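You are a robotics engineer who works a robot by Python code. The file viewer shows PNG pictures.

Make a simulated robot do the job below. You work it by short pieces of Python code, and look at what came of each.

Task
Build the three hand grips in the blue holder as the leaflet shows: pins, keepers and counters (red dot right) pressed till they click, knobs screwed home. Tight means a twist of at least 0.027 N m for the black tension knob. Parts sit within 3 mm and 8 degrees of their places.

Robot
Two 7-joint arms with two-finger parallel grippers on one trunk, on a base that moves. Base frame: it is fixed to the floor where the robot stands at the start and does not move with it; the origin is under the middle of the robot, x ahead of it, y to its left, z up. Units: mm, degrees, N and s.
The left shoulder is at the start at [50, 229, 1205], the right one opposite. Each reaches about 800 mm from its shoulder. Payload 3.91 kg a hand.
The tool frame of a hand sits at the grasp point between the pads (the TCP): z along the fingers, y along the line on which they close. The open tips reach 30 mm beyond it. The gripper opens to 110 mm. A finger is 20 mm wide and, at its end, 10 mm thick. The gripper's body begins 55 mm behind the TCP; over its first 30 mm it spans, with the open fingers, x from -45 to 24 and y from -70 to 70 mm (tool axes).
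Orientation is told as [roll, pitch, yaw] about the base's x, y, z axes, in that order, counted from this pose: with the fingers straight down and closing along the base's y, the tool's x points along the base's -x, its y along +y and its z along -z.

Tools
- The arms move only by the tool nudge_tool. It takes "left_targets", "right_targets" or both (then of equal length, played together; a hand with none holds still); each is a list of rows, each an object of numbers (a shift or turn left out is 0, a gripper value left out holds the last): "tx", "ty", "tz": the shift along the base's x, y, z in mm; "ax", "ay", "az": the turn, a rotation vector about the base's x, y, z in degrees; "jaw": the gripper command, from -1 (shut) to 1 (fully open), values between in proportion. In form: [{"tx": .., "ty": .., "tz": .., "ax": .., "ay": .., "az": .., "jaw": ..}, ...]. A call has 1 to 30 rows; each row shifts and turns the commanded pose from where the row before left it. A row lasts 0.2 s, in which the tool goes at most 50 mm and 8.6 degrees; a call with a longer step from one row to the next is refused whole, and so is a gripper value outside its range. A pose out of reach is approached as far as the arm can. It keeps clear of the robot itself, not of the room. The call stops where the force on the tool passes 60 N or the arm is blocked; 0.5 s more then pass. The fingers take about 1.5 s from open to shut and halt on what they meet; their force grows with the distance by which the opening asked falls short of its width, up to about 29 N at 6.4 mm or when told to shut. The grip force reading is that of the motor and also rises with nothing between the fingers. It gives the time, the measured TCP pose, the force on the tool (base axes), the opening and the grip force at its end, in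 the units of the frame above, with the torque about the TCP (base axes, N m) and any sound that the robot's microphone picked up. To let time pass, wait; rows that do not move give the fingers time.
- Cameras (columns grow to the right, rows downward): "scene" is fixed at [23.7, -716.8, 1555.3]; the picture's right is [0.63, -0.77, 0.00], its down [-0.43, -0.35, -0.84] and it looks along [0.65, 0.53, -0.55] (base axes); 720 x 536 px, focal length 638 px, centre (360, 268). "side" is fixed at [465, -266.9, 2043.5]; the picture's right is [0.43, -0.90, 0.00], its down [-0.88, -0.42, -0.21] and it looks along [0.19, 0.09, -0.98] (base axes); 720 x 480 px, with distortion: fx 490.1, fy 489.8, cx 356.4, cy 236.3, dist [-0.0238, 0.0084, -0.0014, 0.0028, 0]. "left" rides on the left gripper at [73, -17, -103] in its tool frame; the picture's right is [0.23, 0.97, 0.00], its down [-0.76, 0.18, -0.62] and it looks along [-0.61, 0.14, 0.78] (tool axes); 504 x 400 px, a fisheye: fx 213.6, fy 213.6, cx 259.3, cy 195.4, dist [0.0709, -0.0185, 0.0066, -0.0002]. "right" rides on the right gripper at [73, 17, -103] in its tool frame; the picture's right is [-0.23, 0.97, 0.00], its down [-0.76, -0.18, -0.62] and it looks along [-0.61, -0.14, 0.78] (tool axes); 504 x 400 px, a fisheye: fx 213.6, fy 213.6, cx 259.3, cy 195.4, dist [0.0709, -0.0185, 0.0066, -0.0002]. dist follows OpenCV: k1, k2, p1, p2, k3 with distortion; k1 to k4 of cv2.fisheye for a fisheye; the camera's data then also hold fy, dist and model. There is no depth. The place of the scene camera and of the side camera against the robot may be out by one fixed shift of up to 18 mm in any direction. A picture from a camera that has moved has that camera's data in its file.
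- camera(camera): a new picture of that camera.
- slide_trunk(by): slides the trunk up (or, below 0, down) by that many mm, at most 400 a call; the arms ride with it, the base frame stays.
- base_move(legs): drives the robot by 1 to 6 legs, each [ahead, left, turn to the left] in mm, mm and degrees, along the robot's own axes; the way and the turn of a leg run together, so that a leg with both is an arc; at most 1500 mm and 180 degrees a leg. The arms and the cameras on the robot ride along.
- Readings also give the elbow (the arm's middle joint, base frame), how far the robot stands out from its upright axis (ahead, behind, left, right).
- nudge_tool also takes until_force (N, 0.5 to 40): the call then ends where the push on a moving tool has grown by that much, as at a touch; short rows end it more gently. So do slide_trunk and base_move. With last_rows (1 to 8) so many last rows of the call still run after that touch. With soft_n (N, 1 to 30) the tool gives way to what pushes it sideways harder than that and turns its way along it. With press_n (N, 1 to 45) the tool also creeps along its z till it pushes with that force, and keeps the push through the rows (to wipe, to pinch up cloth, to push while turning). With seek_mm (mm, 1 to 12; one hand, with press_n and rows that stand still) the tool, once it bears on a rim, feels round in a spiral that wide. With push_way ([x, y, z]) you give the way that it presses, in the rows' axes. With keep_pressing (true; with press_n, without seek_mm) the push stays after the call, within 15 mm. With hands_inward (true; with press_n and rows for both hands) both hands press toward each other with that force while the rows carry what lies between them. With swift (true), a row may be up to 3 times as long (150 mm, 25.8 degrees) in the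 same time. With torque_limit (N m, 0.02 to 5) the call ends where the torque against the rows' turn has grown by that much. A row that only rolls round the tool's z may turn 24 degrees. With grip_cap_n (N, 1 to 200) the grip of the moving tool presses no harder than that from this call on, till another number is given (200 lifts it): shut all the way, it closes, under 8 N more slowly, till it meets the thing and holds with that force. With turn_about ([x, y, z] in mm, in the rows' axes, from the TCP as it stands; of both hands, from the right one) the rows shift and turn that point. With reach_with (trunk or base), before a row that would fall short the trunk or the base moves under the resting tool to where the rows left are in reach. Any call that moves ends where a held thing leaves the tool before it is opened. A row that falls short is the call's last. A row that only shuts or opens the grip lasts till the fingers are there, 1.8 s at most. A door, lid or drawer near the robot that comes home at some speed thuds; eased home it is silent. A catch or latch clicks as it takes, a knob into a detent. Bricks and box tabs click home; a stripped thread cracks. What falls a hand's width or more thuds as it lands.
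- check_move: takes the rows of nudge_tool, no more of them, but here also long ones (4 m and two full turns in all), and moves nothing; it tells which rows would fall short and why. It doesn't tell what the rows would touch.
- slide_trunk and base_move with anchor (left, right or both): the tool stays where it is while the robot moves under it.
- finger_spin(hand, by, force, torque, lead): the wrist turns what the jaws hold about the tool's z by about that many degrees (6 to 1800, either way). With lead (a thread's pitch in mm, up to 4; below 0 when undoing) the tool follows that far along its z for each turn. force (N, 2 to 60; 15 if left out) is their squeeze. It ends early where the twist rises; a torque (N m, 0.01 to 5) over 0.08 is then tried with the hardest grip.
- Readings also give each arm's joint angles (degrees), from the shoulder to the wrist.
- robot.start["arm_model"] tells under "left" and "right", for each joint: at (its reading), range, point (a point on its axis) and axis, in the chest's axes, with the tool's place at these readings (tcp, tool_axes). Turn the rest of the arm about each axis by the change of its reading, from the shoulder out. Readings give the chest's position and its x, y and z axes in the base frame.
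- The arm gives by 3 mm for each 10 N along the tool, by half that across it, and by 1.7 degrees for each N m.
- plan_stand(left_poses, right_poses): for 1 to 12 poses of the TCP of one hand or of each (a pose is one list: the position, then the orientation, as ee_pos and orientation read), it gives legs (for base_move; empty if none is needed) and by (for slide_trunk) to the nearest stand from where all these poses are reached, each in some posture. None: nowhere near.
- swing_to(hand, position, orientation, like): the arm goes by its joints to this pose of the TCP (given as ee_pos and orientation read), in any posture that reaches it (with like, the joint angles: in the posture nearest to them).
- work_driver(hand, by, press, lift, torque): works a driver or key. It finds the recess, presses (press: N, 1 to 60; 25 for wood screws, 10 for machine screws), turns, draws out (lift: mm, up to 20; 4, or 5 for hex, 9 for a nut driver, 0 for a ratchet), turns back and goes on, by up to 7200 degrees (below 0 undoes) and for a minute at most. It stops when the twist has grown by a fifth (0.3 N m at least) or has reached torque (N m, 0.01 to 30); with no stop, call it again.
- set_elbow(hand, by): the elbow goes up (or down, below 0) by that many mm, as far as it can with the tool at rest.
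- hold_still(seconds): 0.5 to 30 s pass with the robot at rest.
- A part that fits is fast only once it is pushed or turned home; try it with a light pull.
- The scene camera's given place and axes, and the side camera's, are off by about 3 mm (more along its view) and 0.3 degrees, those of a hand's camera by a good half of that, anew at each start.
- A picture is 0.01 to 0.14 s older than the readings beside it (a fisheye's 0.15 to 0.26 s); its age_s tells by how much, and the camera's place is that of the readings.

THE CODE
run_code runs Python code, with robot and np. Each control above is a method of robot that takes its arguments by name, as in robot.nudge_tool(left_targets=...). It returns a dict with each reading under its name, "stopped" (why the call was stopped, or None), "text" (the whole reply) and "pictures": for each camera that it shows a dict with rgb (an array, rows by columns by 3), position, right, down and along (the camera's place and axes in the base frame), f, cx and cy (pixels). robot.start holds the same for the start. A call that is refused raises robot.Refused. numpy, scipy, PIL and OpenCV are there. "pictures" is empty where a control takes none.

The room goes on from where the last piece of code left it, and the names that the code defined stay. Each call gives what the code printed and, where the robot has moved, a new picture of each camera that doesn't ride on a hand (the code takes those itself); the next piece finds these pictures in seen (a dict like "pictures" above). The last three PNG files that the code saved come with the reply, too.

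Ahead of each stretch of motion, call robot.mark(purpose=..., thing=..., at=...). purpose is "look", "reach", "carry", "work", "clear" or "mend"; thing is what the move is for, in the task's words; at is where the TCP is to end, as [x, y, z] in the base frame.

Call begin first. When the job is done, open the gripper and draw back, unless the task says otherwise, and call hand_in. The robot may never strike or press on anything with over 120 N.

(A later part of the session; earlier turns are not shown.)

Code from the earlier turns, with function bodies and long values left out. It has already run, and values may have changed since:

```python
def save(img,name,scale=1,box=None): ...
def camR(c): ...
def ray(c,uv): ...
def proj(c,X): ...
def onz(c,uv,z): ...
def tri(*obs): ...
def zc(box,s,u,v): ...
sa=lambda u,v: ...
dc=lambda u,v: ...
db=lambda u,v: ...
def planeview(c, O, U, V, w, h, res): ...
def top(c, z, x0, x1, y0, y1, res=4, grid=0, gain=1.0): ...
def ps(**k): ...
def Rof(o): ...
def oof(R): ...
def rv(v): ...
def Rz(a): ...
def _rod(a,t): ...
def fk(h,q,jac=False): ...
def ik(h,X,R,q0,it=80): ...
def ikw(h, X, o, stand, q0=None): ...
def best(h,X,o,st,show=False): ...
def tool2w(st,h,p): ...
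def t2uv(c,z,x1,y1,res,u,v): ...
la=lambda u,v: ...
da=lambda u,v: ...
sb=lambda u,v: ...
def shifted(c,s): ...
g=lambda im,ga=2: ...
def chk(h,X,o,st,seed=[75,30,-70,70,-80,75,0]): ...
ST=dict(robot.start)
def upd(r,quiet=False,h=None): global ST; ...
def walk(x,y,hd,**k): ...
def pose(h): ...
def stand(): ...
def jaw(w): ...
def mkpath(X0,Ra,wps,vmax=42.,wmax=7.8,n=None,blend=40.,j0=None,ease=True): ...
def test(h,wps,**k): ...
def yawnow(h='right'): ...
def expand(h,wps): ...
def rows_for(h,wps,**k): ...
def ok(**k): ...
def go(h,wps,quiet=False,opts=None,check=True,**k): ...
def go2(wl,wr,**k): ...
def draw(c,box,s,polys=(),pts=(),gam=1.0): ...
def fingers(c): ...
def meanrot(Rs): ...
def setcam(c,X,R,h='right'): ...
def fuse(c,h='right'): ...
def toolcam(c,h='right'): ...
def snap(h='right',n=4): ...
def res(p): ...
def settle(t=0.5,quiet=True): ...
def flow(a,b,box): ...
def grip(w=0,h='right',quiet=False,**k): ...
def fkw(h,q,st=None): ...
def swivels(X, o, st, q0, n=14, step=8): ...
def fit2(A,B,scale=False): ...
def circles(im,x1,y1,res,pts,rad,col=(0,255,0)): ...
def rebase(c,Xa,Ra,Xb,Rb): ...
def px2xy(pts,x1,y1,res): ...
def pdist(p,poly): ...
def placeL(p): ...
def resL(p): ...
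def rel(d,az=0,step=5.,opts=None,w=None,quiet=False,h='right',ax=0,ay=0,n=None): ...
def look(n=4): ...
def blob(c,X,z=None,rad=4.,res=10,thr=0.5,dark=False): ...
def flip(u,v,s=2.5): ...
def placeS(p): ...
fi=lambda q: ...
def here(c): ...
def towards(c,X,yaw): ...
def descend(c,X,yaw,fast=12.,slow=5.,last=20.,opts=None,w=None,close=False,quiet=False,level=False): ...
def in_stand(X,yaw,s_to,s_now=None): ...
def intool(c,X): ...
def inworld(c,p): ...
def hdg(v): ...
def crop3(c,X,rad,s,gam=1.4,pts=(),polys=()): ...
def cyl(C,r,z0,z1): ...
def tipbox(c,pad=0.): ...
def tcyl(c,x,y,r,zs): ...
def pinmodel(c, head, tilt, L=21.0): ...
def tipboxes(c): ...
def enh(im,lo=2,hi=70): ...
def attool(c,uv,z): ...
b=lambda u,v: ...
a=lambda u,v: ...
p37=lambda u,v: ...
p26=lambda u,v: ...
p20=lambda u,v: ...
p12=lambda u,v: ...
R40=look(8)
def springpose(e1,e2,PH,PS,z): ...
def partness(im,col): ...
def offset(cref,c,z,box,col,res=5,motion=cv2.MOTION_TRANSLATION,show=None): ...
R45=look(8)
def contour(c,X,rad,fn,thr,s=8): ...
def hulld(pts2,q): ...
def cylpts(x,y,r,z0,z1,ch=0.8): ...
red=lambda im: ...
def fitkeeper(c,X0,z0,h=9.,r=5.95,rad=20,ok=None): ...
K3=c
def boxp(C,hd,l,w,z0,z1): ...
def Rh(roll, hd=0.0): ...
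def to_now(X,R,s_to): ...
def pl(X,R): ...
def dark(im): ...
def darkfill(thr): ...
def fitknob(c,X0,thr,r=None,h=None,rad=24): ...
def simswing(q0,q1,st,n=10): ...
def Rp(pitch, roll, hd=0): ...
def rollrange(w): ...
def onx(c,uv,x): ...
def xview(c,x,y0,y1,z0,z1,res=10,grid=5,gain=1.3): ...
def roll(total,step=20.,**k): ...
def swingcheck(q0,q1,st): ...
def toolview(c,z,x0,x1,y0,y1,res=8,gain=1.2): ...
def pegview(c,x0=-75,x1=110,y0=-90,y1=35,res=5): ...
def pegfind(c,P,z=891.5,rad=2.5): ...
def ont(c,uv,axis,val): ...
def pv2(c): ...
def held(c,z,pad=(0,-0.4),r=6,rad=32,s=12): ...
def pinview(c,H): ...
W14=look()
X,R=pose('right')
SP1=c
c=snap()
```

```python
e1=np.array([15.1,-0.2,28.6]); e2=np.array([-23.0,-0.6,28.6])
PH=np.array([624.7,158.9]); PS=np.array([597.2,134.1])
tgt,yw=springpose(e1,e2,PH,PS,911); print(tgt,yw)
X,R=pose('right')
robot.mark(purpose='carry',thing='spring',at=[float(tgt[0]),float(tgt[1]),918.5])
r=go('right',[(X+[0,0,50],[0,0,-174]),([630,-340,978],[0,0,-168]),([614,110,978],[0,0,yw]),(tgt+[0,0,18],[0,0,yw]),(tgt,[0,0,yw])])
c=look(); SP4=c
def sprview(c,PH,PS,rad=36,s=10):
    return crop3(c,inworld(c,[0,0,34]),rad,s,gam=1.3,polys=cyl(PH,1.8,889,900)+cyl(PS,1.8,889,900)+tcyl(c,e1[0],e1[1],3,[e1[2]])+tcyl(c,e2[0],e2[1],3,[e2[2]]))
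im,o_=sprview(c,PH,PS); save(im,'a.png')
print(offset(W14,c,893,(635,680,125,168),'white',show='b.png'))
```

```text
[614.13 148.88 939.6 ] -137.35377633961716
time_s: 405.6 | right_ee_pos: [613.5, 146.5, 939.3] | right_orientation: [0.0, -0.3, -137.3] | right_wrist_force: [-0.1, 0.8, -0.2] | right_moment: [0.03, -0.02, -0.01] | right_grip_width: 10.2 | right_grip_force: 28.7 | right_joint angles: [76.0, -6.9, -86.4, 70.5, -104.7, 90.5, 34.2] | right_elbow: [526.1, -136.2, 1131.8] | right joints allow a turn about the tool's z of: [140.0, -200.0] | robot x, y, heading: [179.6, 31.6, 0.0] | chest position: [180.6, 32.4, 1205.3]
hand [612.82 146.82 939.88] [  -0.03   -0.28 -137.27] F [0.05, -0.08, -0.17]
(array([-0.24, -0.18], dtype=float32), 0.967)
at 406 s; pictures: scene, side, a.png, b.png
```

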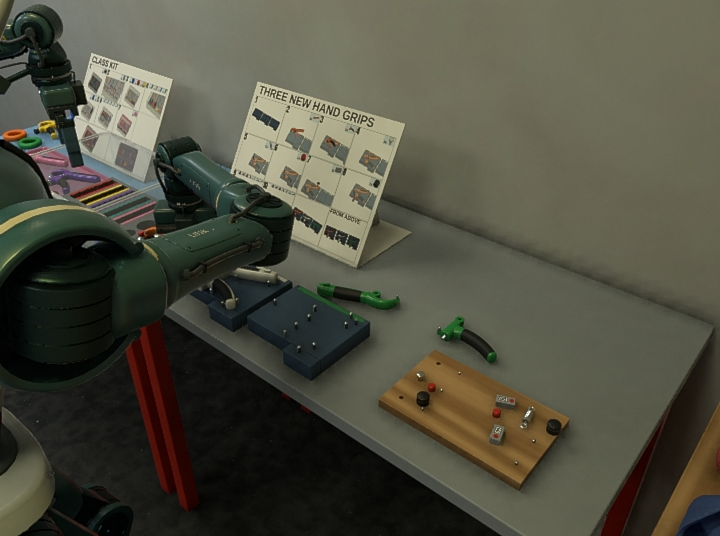

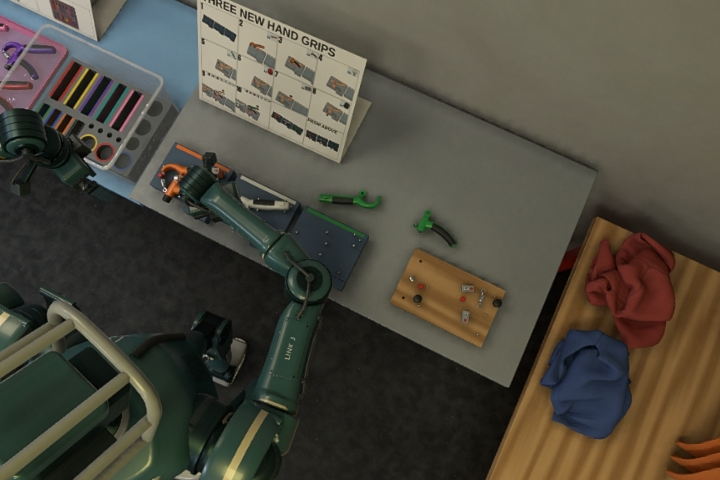

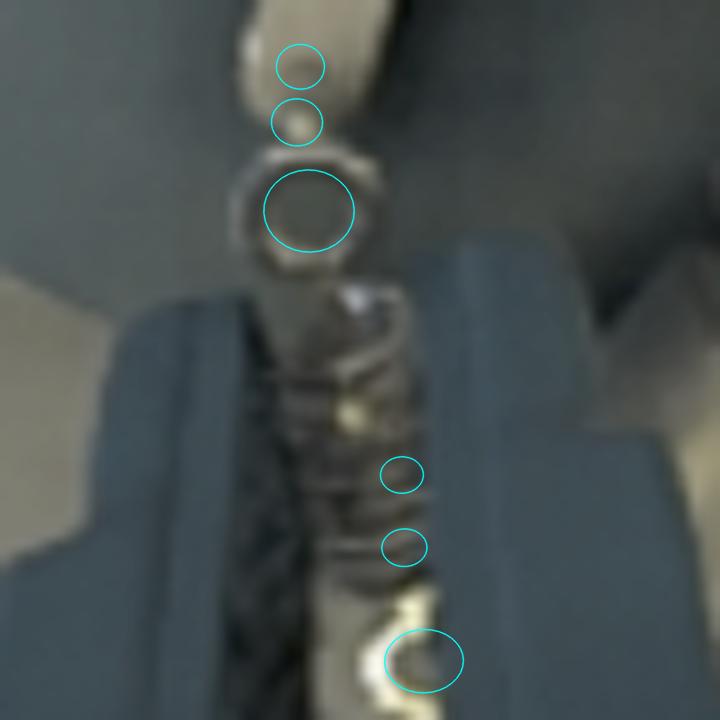

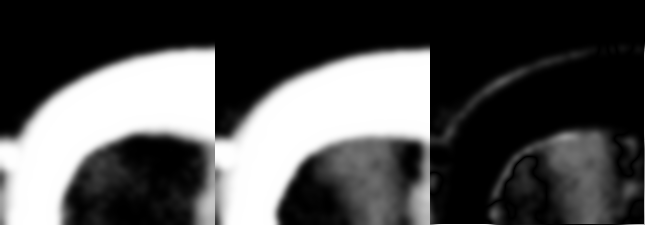

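```python
PH=PH+[-0.25,-0.2]; PS=PS+[-0.25,-0.2]
r=upd(robot.nudge_tool(right_targets=[dict(tx=0.5,ty=0.9,tz=-2.),dict(tx=0.4,ty=0.7,tz=-3.5),dict(tz=-2.5),dict(tz=-1.)]),h='right')
c=look(); SP5=c
im,o_=sprview(c,PH,PS); save(im,'a.png')
d,cc_=offset(SP4,c,893,(635,680,125,168),'white'); print(d,cc_)
print(inworld(c,e1),PH+d,inworld(c,e2),PS+d)
```

```text
time_s: 407.1 | right_ee_pos: [614.0, 148.8, 931.7] | right_orientation: [-0.1, -0.3, -137.3] | right_wrist_force: [-0.4, 0.2, -0.4] | right_moment: [0.02, -0.01, -0.04] | right_grip_width: 10.2 | right_grip_force: 29.1 | right_joint angles: [75.4, -7.5, -87.0, 69.1, -105.1, 89.6, 33.6] | right_elbow: [524.7, -137.5, 1128.1] | right joints allow a turn about the tool's z of: [140.0, -200.0] | robot x, y, heading: [179.6, 31.7, 0.0] | chest position: [180.6, 32.6, 1205.3]
hand [613.73 148.98 931.97] [  -0.03   -0.34 -137.27] F [0.4, 0.14, -0.19]
[-0.51 -0.45] 0.992
[624.55 159.27 903.28] [623.94 158.25] [596.29 133.71 903.51] [596.44 133.45]
at 408 s; pictures: scene, side, a.png
```

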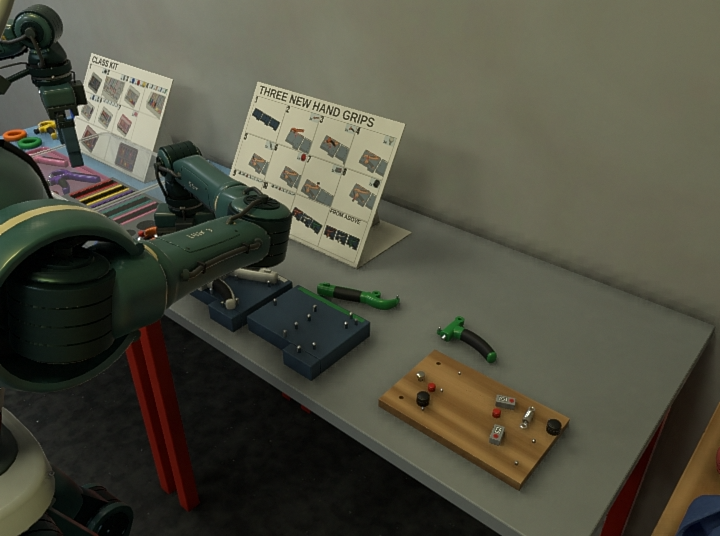

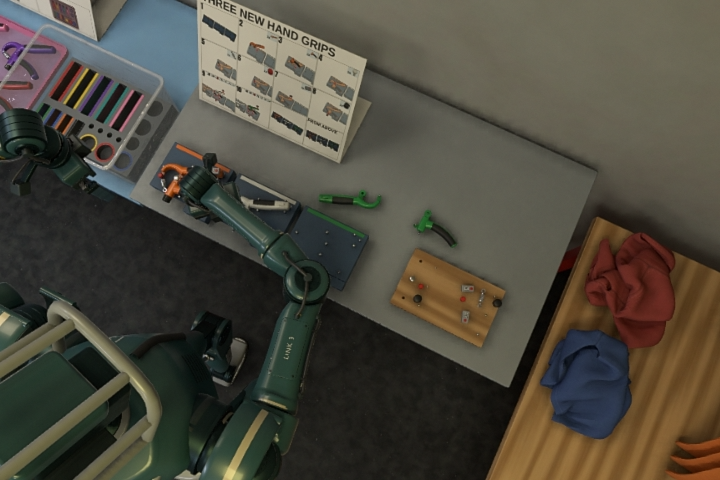

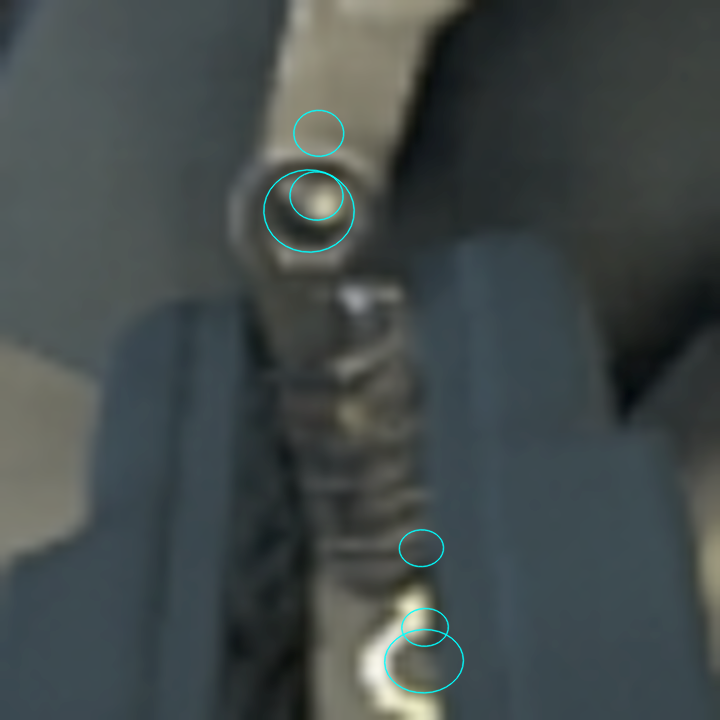

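```python
robot.mark(purpose='carry',thing='spring',at=[613.5,148.3,918.5])
rows=[dict(tx=-0.2,ty=-0.65,tz=-1.)]+[dict(tz=-1.2) for i in range(3)]+[dict(tz=-2.) for i in range(5)]
r=upd(robot.nudge_tool(right_targets=rows,until_force=2),h='right')
c=look(); SP6=c
im,o_=sprview(c,PH+d,PS+d); save(np.hstack([crop3(R45,inworld(R45,[0,0,34]),36,10,gam=1.3)[0],im]),'a.png')
print(inworld(c,e1),inworld(c,e2))
```

```text
time_s: 409.7 | right_ee_pos: [613.2, 149.3, 923.1] | right_orientation: [0.0, -0.3, -137.3] | right_wrist_force: [0.7, -0.7, -0.2] | right_moment: [-0.02, 0.0, -0.04] | right_grip_width: 10.2 | right_grip_force: 30.0 | right_joint angles: [74.7, -7.5, -87.5, 68.7, -105.5, 88.9, 33.3] | right_elbow: [527.6, -137.5, 1124.9] | right joints allow a turn about the tool's z of: [140.0, -200.0] | robot x, y, heading: [179.6, 31.7, 0.0] | chest position: [180.6, 32.6, 1205.3] | stopped in row 8 (right hand): the force on the tool changed by as much as was asked; the commanded pose now lies on the row's line, as far along as the tool got
hand [613.92 148.35 923.4 ] [  -0.08   -0.3  -137.27] F [0.16, 0.25, -0.18]
[624.74 158.68 894.72] [596.48 133.12 894.92]
at 410 s; pictures: scene, side, a.png
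```

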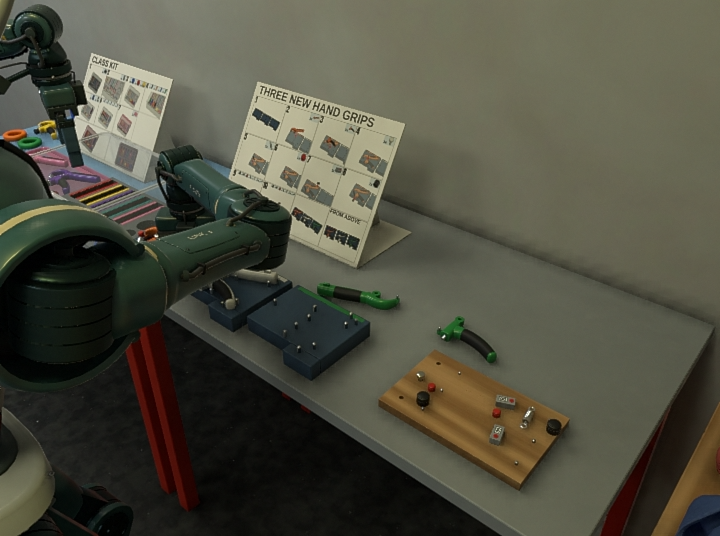

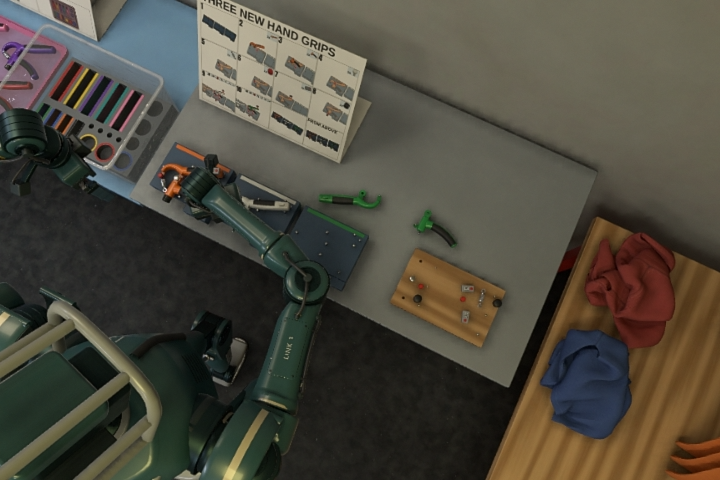

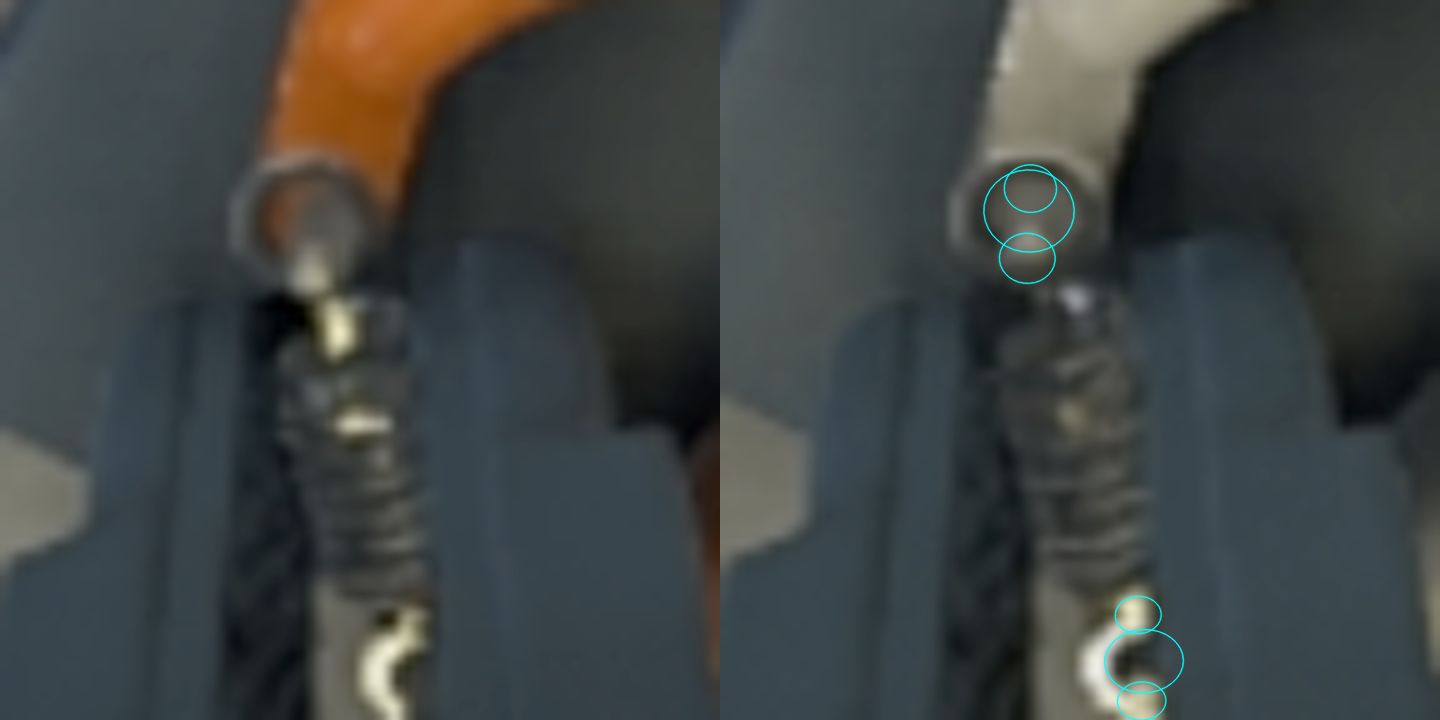

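```python
r=upd(robot.nudge_tool(right_targets=[dict(tz=-1.3) for i in range(5)],until_force=3.5),h='right')
c=look(); SP7=c
im,o_=sprview(c,PH+d,PS+d); save(np.hstack([crop3(R45,inworld(R45,[0,0,34]),36,10,gam=1.3)[0],crop3(c,inworld(c,[0,0,34]),36,10,gam=1.3)[0]]),'a.png')
print(inworld(c,e1),inworld(c,e2))
```

```text
time_s: 412.1 | right_ee_pos: [613.8, 147.3, 918.0] | right_orientation: [0.0, -0.2, -137.3] | right_wrist_force: [-0.5, -0.7, 1.9] | right_moment: [0.04, -0.02, -0.05] | right_grip_width: 10.2 | right_grip_force: 29.1 | right_joint angles: [74.3, -7.5, -87.9, 68.4, -105.9, 88.3, 33.2] | right_elbow: [523.6, -140.9, 1125.7] | right joints allow a turn about the tool's z of: [140.0, -200.0] | robot x, y, heading: [179.6, 31.7, 0.0] | chest position: [180.5, 32.5, 1205.3] | stopped in row 5 (right hand): the force on the tool changed by as much as was asked; the commanded pose now lies on the row's line, as far along as the tool got
hand [613.53 148.15 918.07] [  -0.02   -0.34 -137.31] F [0.34, -0.5, 1.35]
[624.36 158.43 889.38] [596.09 132.89 889.6 ]
at 413 s; pictures: scene, side, a.png
```

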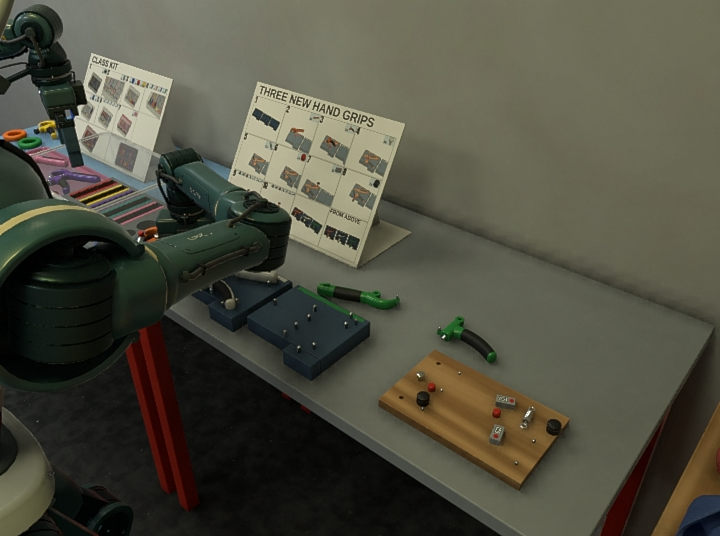

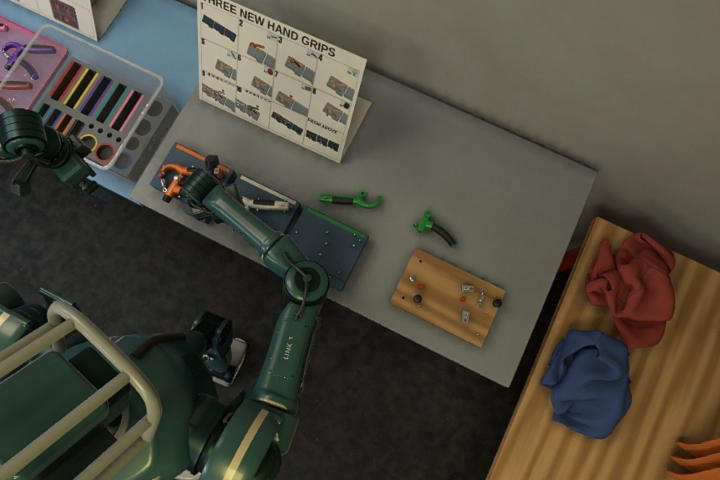

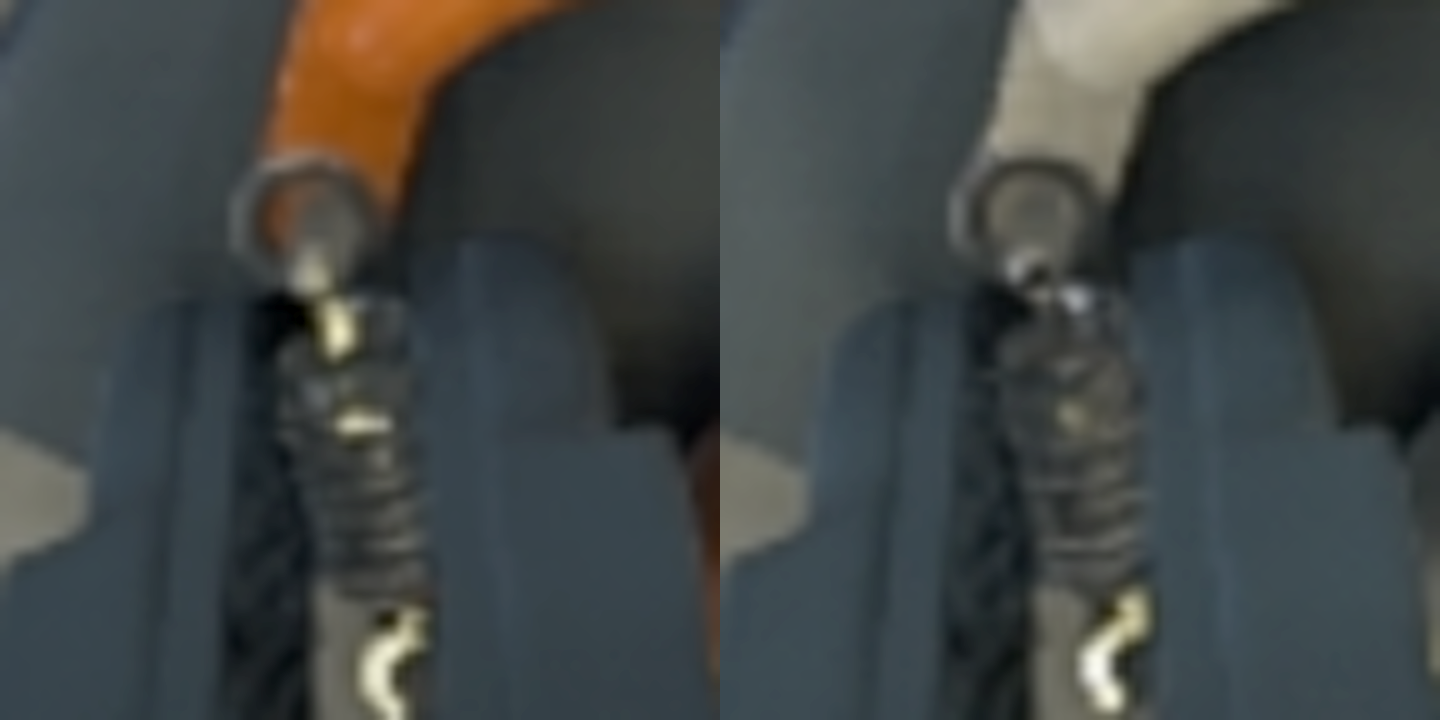

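```python
X,R=pose('right')
robot.mark(purpose='clear',thing='spring',at=[float(X[0]),float(X[1]),950.])
r=upd(robot.nudge_tool(right_targets=[{'jaw':jaw(13.8)},{'tz':3.},{'tz':6.},{'tz':12.},{'tz':12.}]),h='right')
W15=look()
save(crop3(W15,[611,146,890],40,10,gam=1.4)[0],'b.png')
robot.mark(purpose='reach',thing='keeper',at=[673.,-454.,897.5])
r=go('right',[([616,110,978],[0,0,-138],21),([668,-410,975],[0,0,-138],21),([672,-452,936],[0,0,-138],21)])
c=look(); KK1=c
print(fitkeeper(c,[672,-454],863.8))
save(top(c,873,640,710,-490,-420,10,5,1.2),'a.png')
```

```text
time_s: 414.0 | right_ee_pos: [614.8, 148.2, 950.0] | right_orientation: [0.0, -0.2, -137.3] | right_wrist_force: [0.3, 0.2, -0.3] | right_moment: [0.02, -0.05, 0.0] | right_grip_width: 13.7 | right_grip_force: 0.1 | right_joint angles: [77.3, -7.1, -85.8, 70.4, -103.7, 91.3, 34.3] | right_elbow: [526.6, -138.9, 1140.5] | right joints allow a turn about the tool's z of: [140.0, -200.0] | robot x, y, heading: [179.6, 31.7, 0.0] | chest position: [180.5, 32.5, 1205.3]
hand [613.95 148.15 950.26] [  -0.02   -0.24 -137.28] F [-0.12, -0.18, -0.12]
time_s: 418.2 | right_ee_pos: [672.3, -451.8, 935.1] | right_orientation: [0.0, 0.2, -137.8] | right_wrist_force: [0.1, 0.0, 0.4] | right_moment: [0.0, 0.0, 0.01] | right_grip_width: 20.8 | right_grip_force: 0.1 | right_joint angles: [71.3, 64.4, -77.1, 71.9, -96.2, 83.7, -35.4] | right_elbow: [376.3, -467.8, 1160.9] | right joints allow a turn about the tool's z of: [200.0, -130.0] | robot x, y, heading: [179.6, 31.7, 0.0] | chest position: [180.6, 32.6, 1205.3]
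hand [ 672.34 -451.21  936.16] [   0.07    0.12 -137.77] F [0.01, -0.17, 0.11]
(array([ 672.69, -453.48]), np.float64(0.11298730136923041))
at 419 s; pictures: scene, side, b.png, a.png
```

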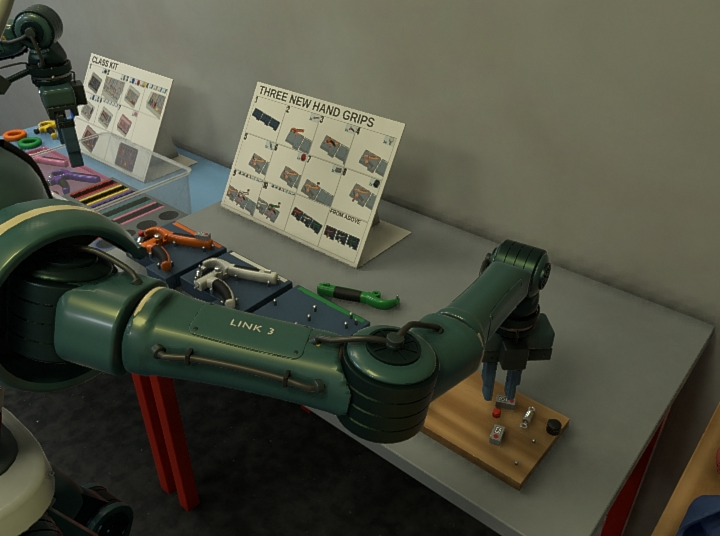

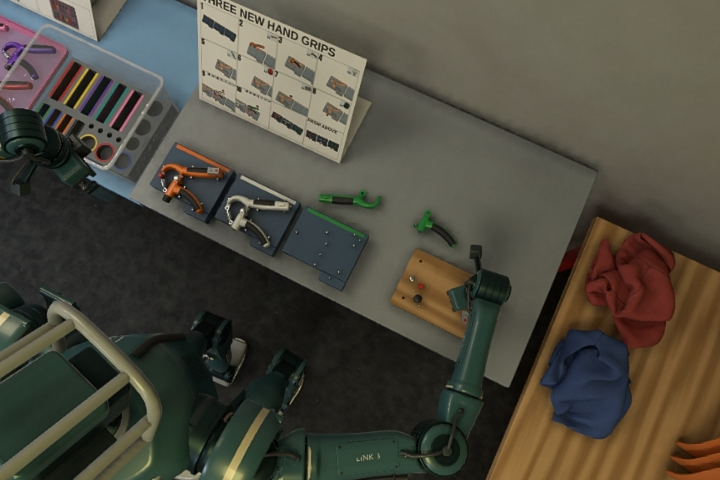

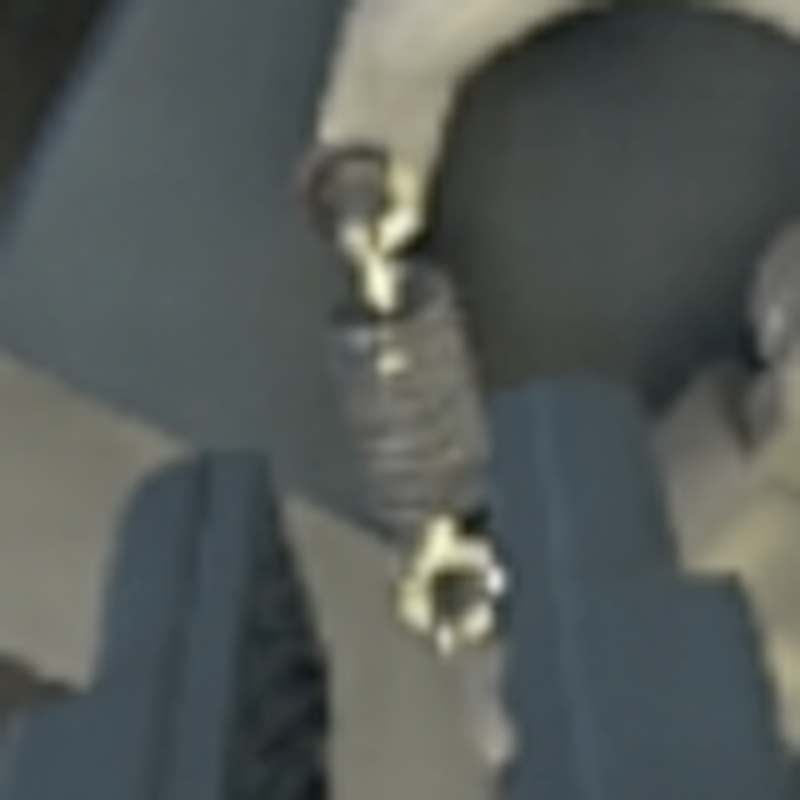

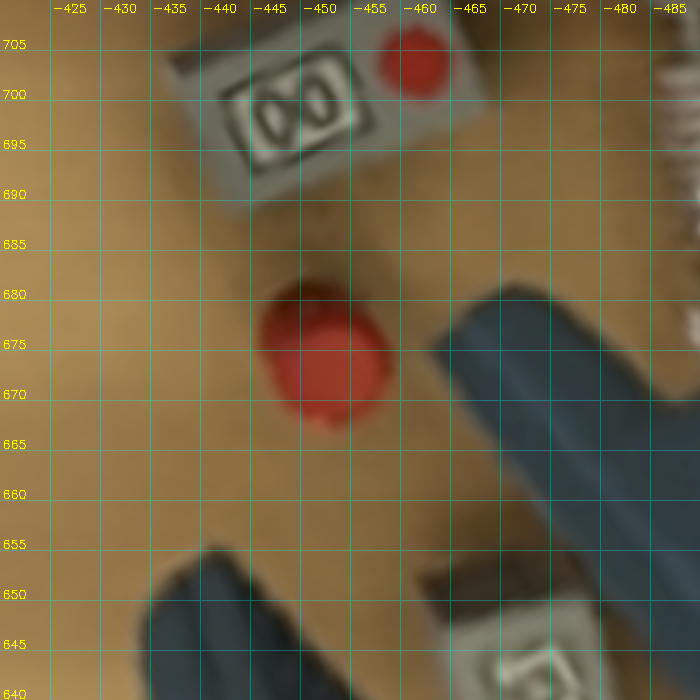

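```python
r=descend(KK1,[672.4,-453.2,898.3],-152,fast=8,slow=4,last=12,w=19,opts=dict(until_force=3))
c=look(); KK2=c
k,e=fitkeeper(c,[672.7,-453.5],863.8); print(k,e,intool(c,[k[0],k[1],863.8]))
save(crop3(c,[672.7,-453.5,868],40,10,gam=1.4,polys=cyl(k,5.95,863.8,872.8))[0],'a.png')
```

```text
time_s: 420.8 | right_ee_pos: [672.3, -453.7, 899.5] | right_orientation: [0.0, 0.1, -152.1] | right_wrist_force: [-0.1, -0.9, -0.1] | right_moment: [0.05, 0.03, 0.04] | right_grip_width: 19.0 | right_grip_force: 0.0 | right_joint angles: [67.2, 63.0, -77.5, 69.5, -96.8, 79.0, -21.8] | right_elbow: [376.9, -462.3, 1147.6] | right joints allow a turn about the tool's z of: [190.0, -150.0] | robot x, y, heading: [179.6, 31.7, 0.0] | chest position: [180.5, 32.6, 1205.3]
hand [ 672.12 -454.14  898.65] [  -0.03    0.09 -152.13] F [-0.2, 0.4, 0.31]
[ 672.84 -455.  ] 0.17823403628807455 [ 0.18  1.12 34.85]
at 421 s; pictures: scene, side, a.png
```

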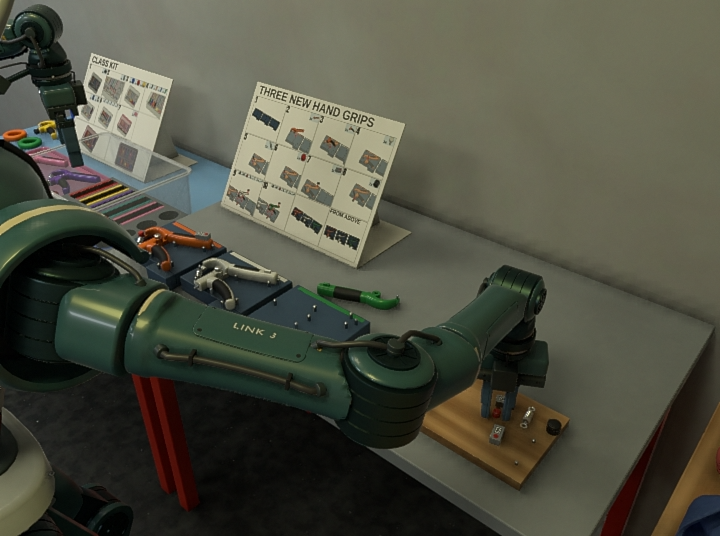

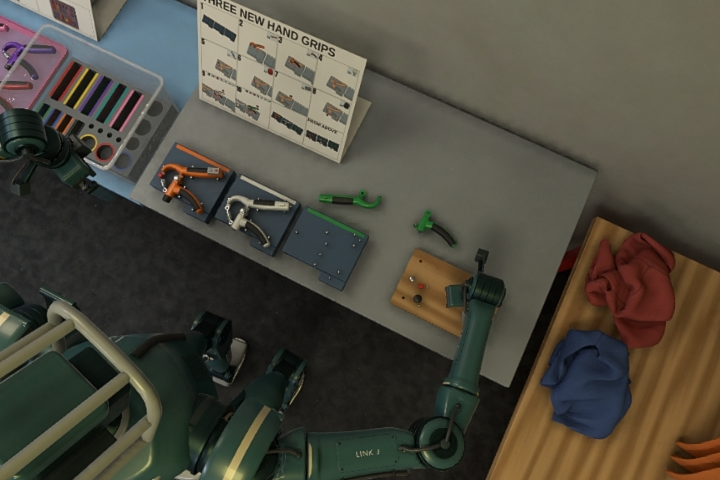

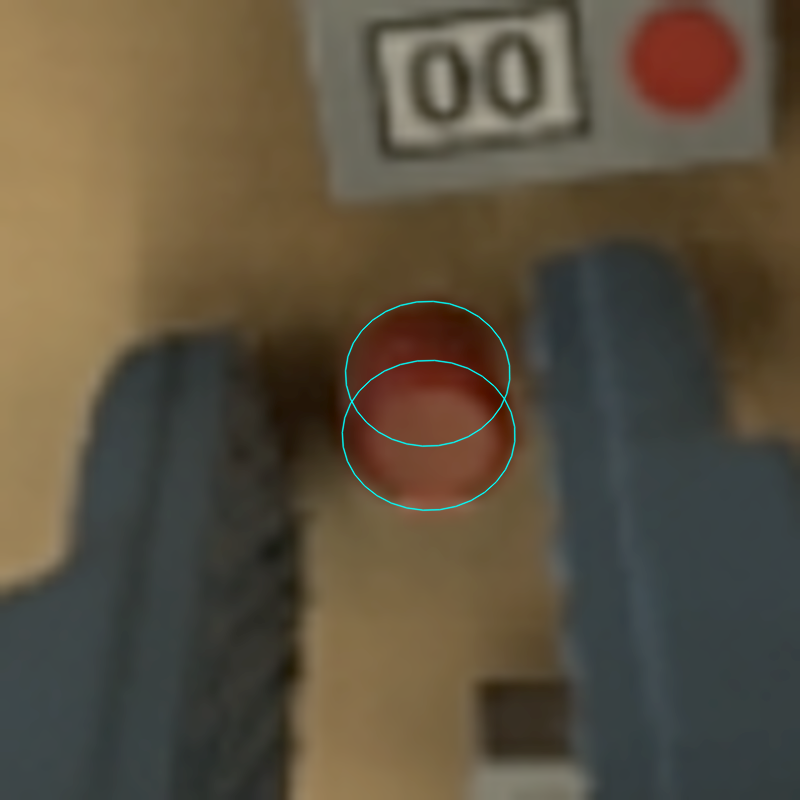

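```python
r=upd(robot.nudge_tool(right_targets=[{'tx':0.7,'ty':-1.2,'tz':-0.9},{'jaw':-1.}]),h='right')
c=snap(); KK3=c
k,e=fitkeeper(c,k,863.8); KT=intool(c,[k[0],k[1],863.8]); print(k,e,KT)
assert 10<ST['right_grip_width']<12.5
PHw=np.array([624.2,158.4])
o=[0,0,-138]
tgt=np.r_[PHw,900+14]-Rof(o)@KT; print(tgt)
X,R=pose('right')
robot.mark(purpose='carry',thing='keeper',at=[float(tgt[0]),float(tgt[1]),925.])
r=go('right',[(X+[0,0,50],[0,0,-152]),([660,-370,980],[0,0,-150]),([626,120,982],o),(tgt+[0,0,16],o),(tgt,o)])
c=look(); KK4=c
d,cc_=offset(SP7,c,893,(635,680,125,168),'white'); print(d,cc_,inworld(c,KT))
save(crop3(c,np.r_[PHw,900],36,10,gam=1.4,polys=cyl(PHw,1.8,889,900)+tcyl(c,KT[0],KT[1],5.95,[KT[2],KT[2]-9]))[0],'a.png')
```

```text
time_s: 422.0 | right_ee_pos: [673.1, -453.2, 897.5] | right_orientation: [0.0, 0.1, -152.1] | right_wrist_force: [-0.4, -0.5, -0.1] | right_moment: [-0.03, -0.02, -0.03] | right_grip_width: 11.2 | right_grip_force: 29.2 | right_joint angles: [67.1, 62.7, -77.5, 68.9, -96.8, 78.8, -22.1] | right_elbow: [377.2, -464.7, 1146.1] | right joints allow a turn about the tool's z of: [190.0, -150.0] | robot x, y, heading: [179.6, 31.7, 0.0] | chest position: [180.5, 32.6, 1205.3]
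[ 672.39 -452.88] 0.2361237770826392 [-0.19 -0.21 33.13]
[624.48 158.37 947.13]
time_s: 426.0 | right_ee_pos: [623.2, 156.9, 948.5] | right_orientation: [0.0, -0.3, -138.3] | right_wrist_force: [0.9, 0.4, -0.4] | right_moment: [-0.02, 0.01, 0.02] | right_grip_width: 11.2 | right_grip_force: 28.8 | right_joint angles: [76.9, -9.5, -85.7, 65.6, -104.4, 90.7, 32.8] | right_elbow: [523.2, -127.7, 1140.7] | right joints allow a turn about the tool's z of: [140.0, -200.0] | robot x, y, heading: [179.6, 31.6, 0.0] | chest position: [179.4, 32.6, 1208.3]
hand [622.75 156.61 948.83] [  -0.03   -0.27 -138.27] F [-0.18, -0.27, -0.14]
[ 0.3  -0.48] 0.928 [622.34 156.56 915.7 ]
at 427 s; pictures: scene, side, a.png
```

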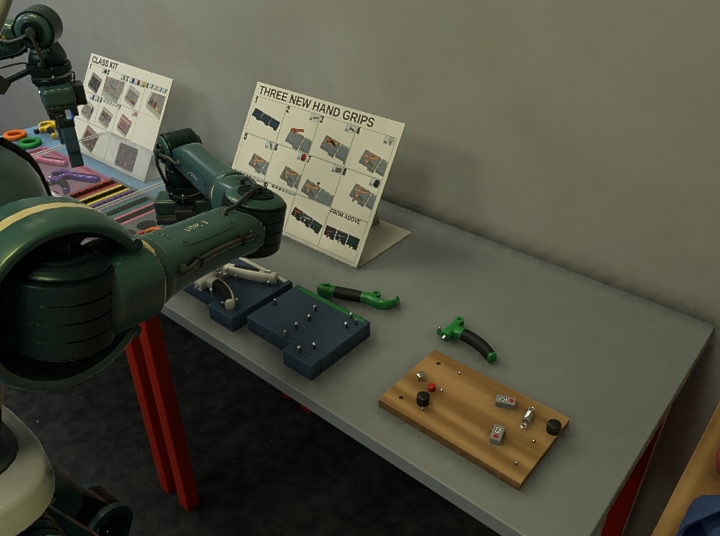

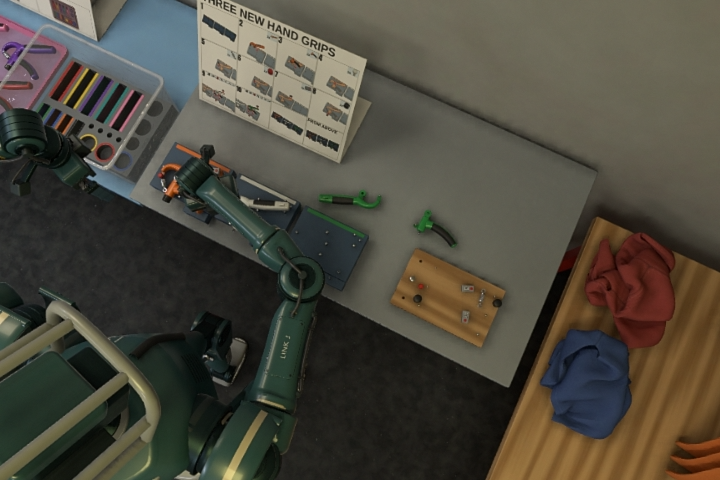

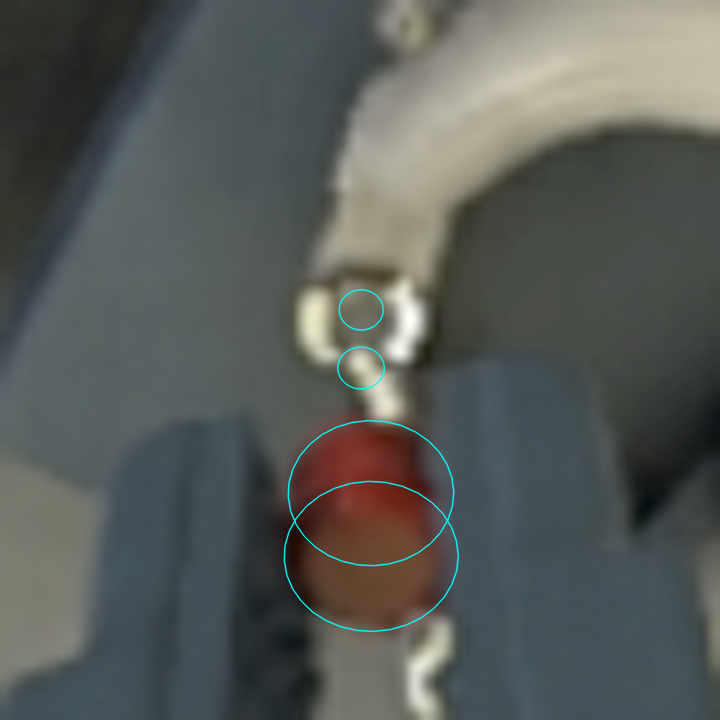

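```python
PHw=np.array([624.2,158.6])
r=upd(robot.nudge_tool(right_targets=[dict(tx=1.0,ty=0.9,tz=-3.),dict(tx=0.7,ty=0.7,tz=-5.),dict(tz=-3.5),dict(tz=-1.5)]),h='right')
c=look(); KK5=c
d,cc_=offset(KK4,c,893,(635,680,125,168),'white'); print(d,cc_,inworld(c,KT),PHw+d)
save(crop3(c,np.r_[PHw,900],36,10,gam=1.4,polys=cyl(PHw+d,1.8,889,900)+tcyl(c,KT[0],KT[1],5.95,[KT[2],KT[2]-9]))[0],'a.png')
```

```text
time_s: 427.6 | right_ee_pos: [627.0, 157.6, 934.1] | right_orientation: [-0.1, -0.3, -138.3] | right_wrist_force: [-0.1, -0.4, 0.9] | right_moment: [0.01, -0.02, 0.01] | right_grip_width: 11.2 | right_grip_force: 28.8 | right_joint angles: [75.8, -10.0, -86.6, 63.8, -105.0, 89.3, 31.8] | right_elbow: [522.1, -123.5, 1134.3] | right joints allow a turn about the tool's z of: [140.0, -200.0] | robot x, y, heading: [179.6, 31.7, 0.0] | chest position: [179.3, 32.8, 1208.3]
hand [626.27 157.67 935.33] [  -0.06   -0.26 -138.32] F [-0.1, -0.09, 0.51]
[ 1.11 -0.12] 0.976 [625.86 157.63 902.2 ] [625.31 158.48]
at 428 s; pictures: scene, side, a.png
```

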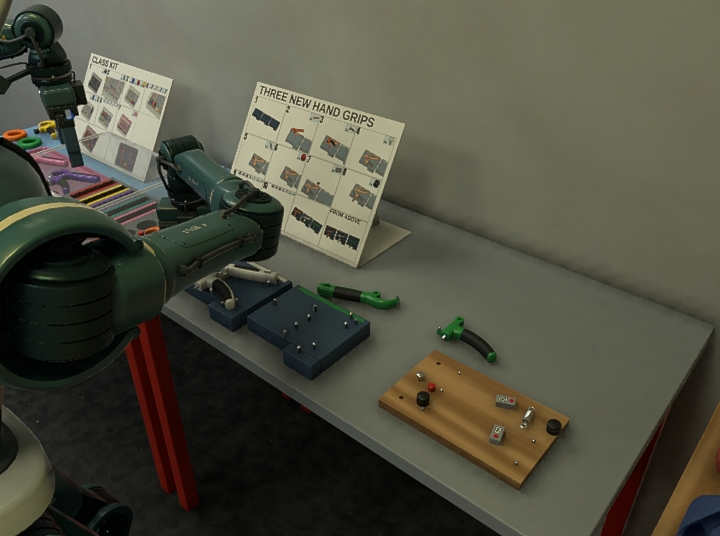

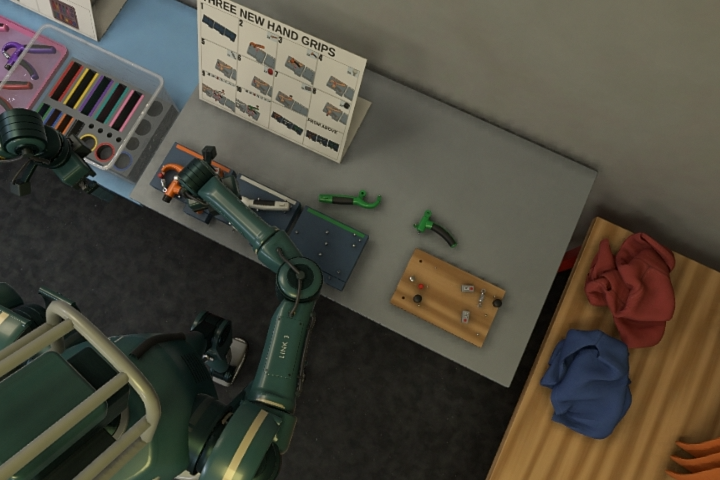

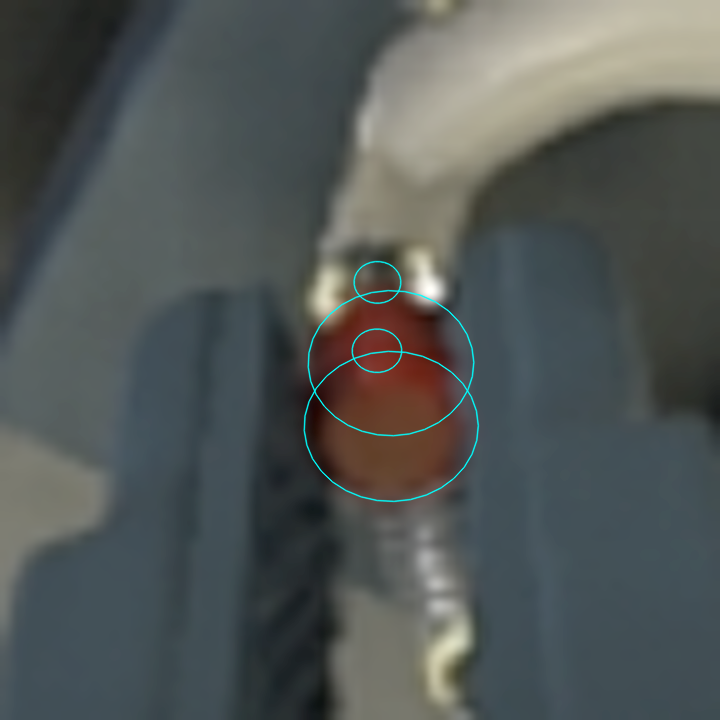

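```python
robot.mark(purpose='work',thing='keeper',at=[625.7,158.4,923.5])
ST.pop('heard',None)
rows=[dict(tx=-0.4,ty=0.7,tz=-0.8)]+[dict(tz=-1.5) for i in range(6)]
r=upd(robot.nudge_tool(right_targets=rows,until_force=4),h='right')
if ST['right_ee_pos'][2]<929:
    r=upd(robot.nudge_tool(right_targets=[dict(tz=-1.0) for i in range(9)],until_force=18),h='right')
c=snap(); KK6=c; print(c['X'],inworld(c,KT))
save(np.hstack([crop3(cc,inworld(cc,[0,0,32]),36,10,gam=1.4)[0] for cc in (K3,c)]),'a.png')
```

```text
time_s: 430.1 | right_ee_pos: [624.1, 158.7, 927.3] | right_orientation: [0.0, -0.3, -138.4] | right_wrist_force: [-0.3, -0.3, 0.7] | right_moment: [0.02, 0.0, -0.01] | right_grip_width: 11.2 | right_grip_force: 29.2 | right_joint angles: [75.1, -10.2, -87.1, 63.5, -105.4, 88.6, 31.9] | right_elbow: [521.9, -123.5, 1132.2] | right joints allow a turn about the tool's z of: [150.0, -200.0] | robot x, y, heading: [179.6, 31.7, 0.0] | chest position: [179.2, 32.7, 1208.3] | stopped in row 7 (right hand): the force on the tool changed by as much as was asked; the commanded pose now lies on the row's line, as far along as the tool got
time_s: 432.2 | right_ee_pos: [624.6, 159.0, 922.0] | right_orientation: [0.3, -0.3, -138.5] | right_wrist_force: [-2.2, -3.2, 8.9] | right_moment: [-0.21, -0.01, -0.11] | right_grip_width: 11.2 | right_grip_force: 28.7 | right_joint angles: [74.7, -10.4, -87.6, 62.9, -105.8, 88.1, 31.8] | right_elbow: [521.2, -119.2, 1129.2] | right joints allow a turn about the tool's z of: [150.0, -200.0] | robot x, y, heading: [179.6, 31.7, 0.0] | chest position: [179.6, 32.8, 1208.6] | heard: snap
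[623.89 158.75 923.06] [623.57 158.57 889.93]
at 432 s; pictures: scene, side, a.png
```

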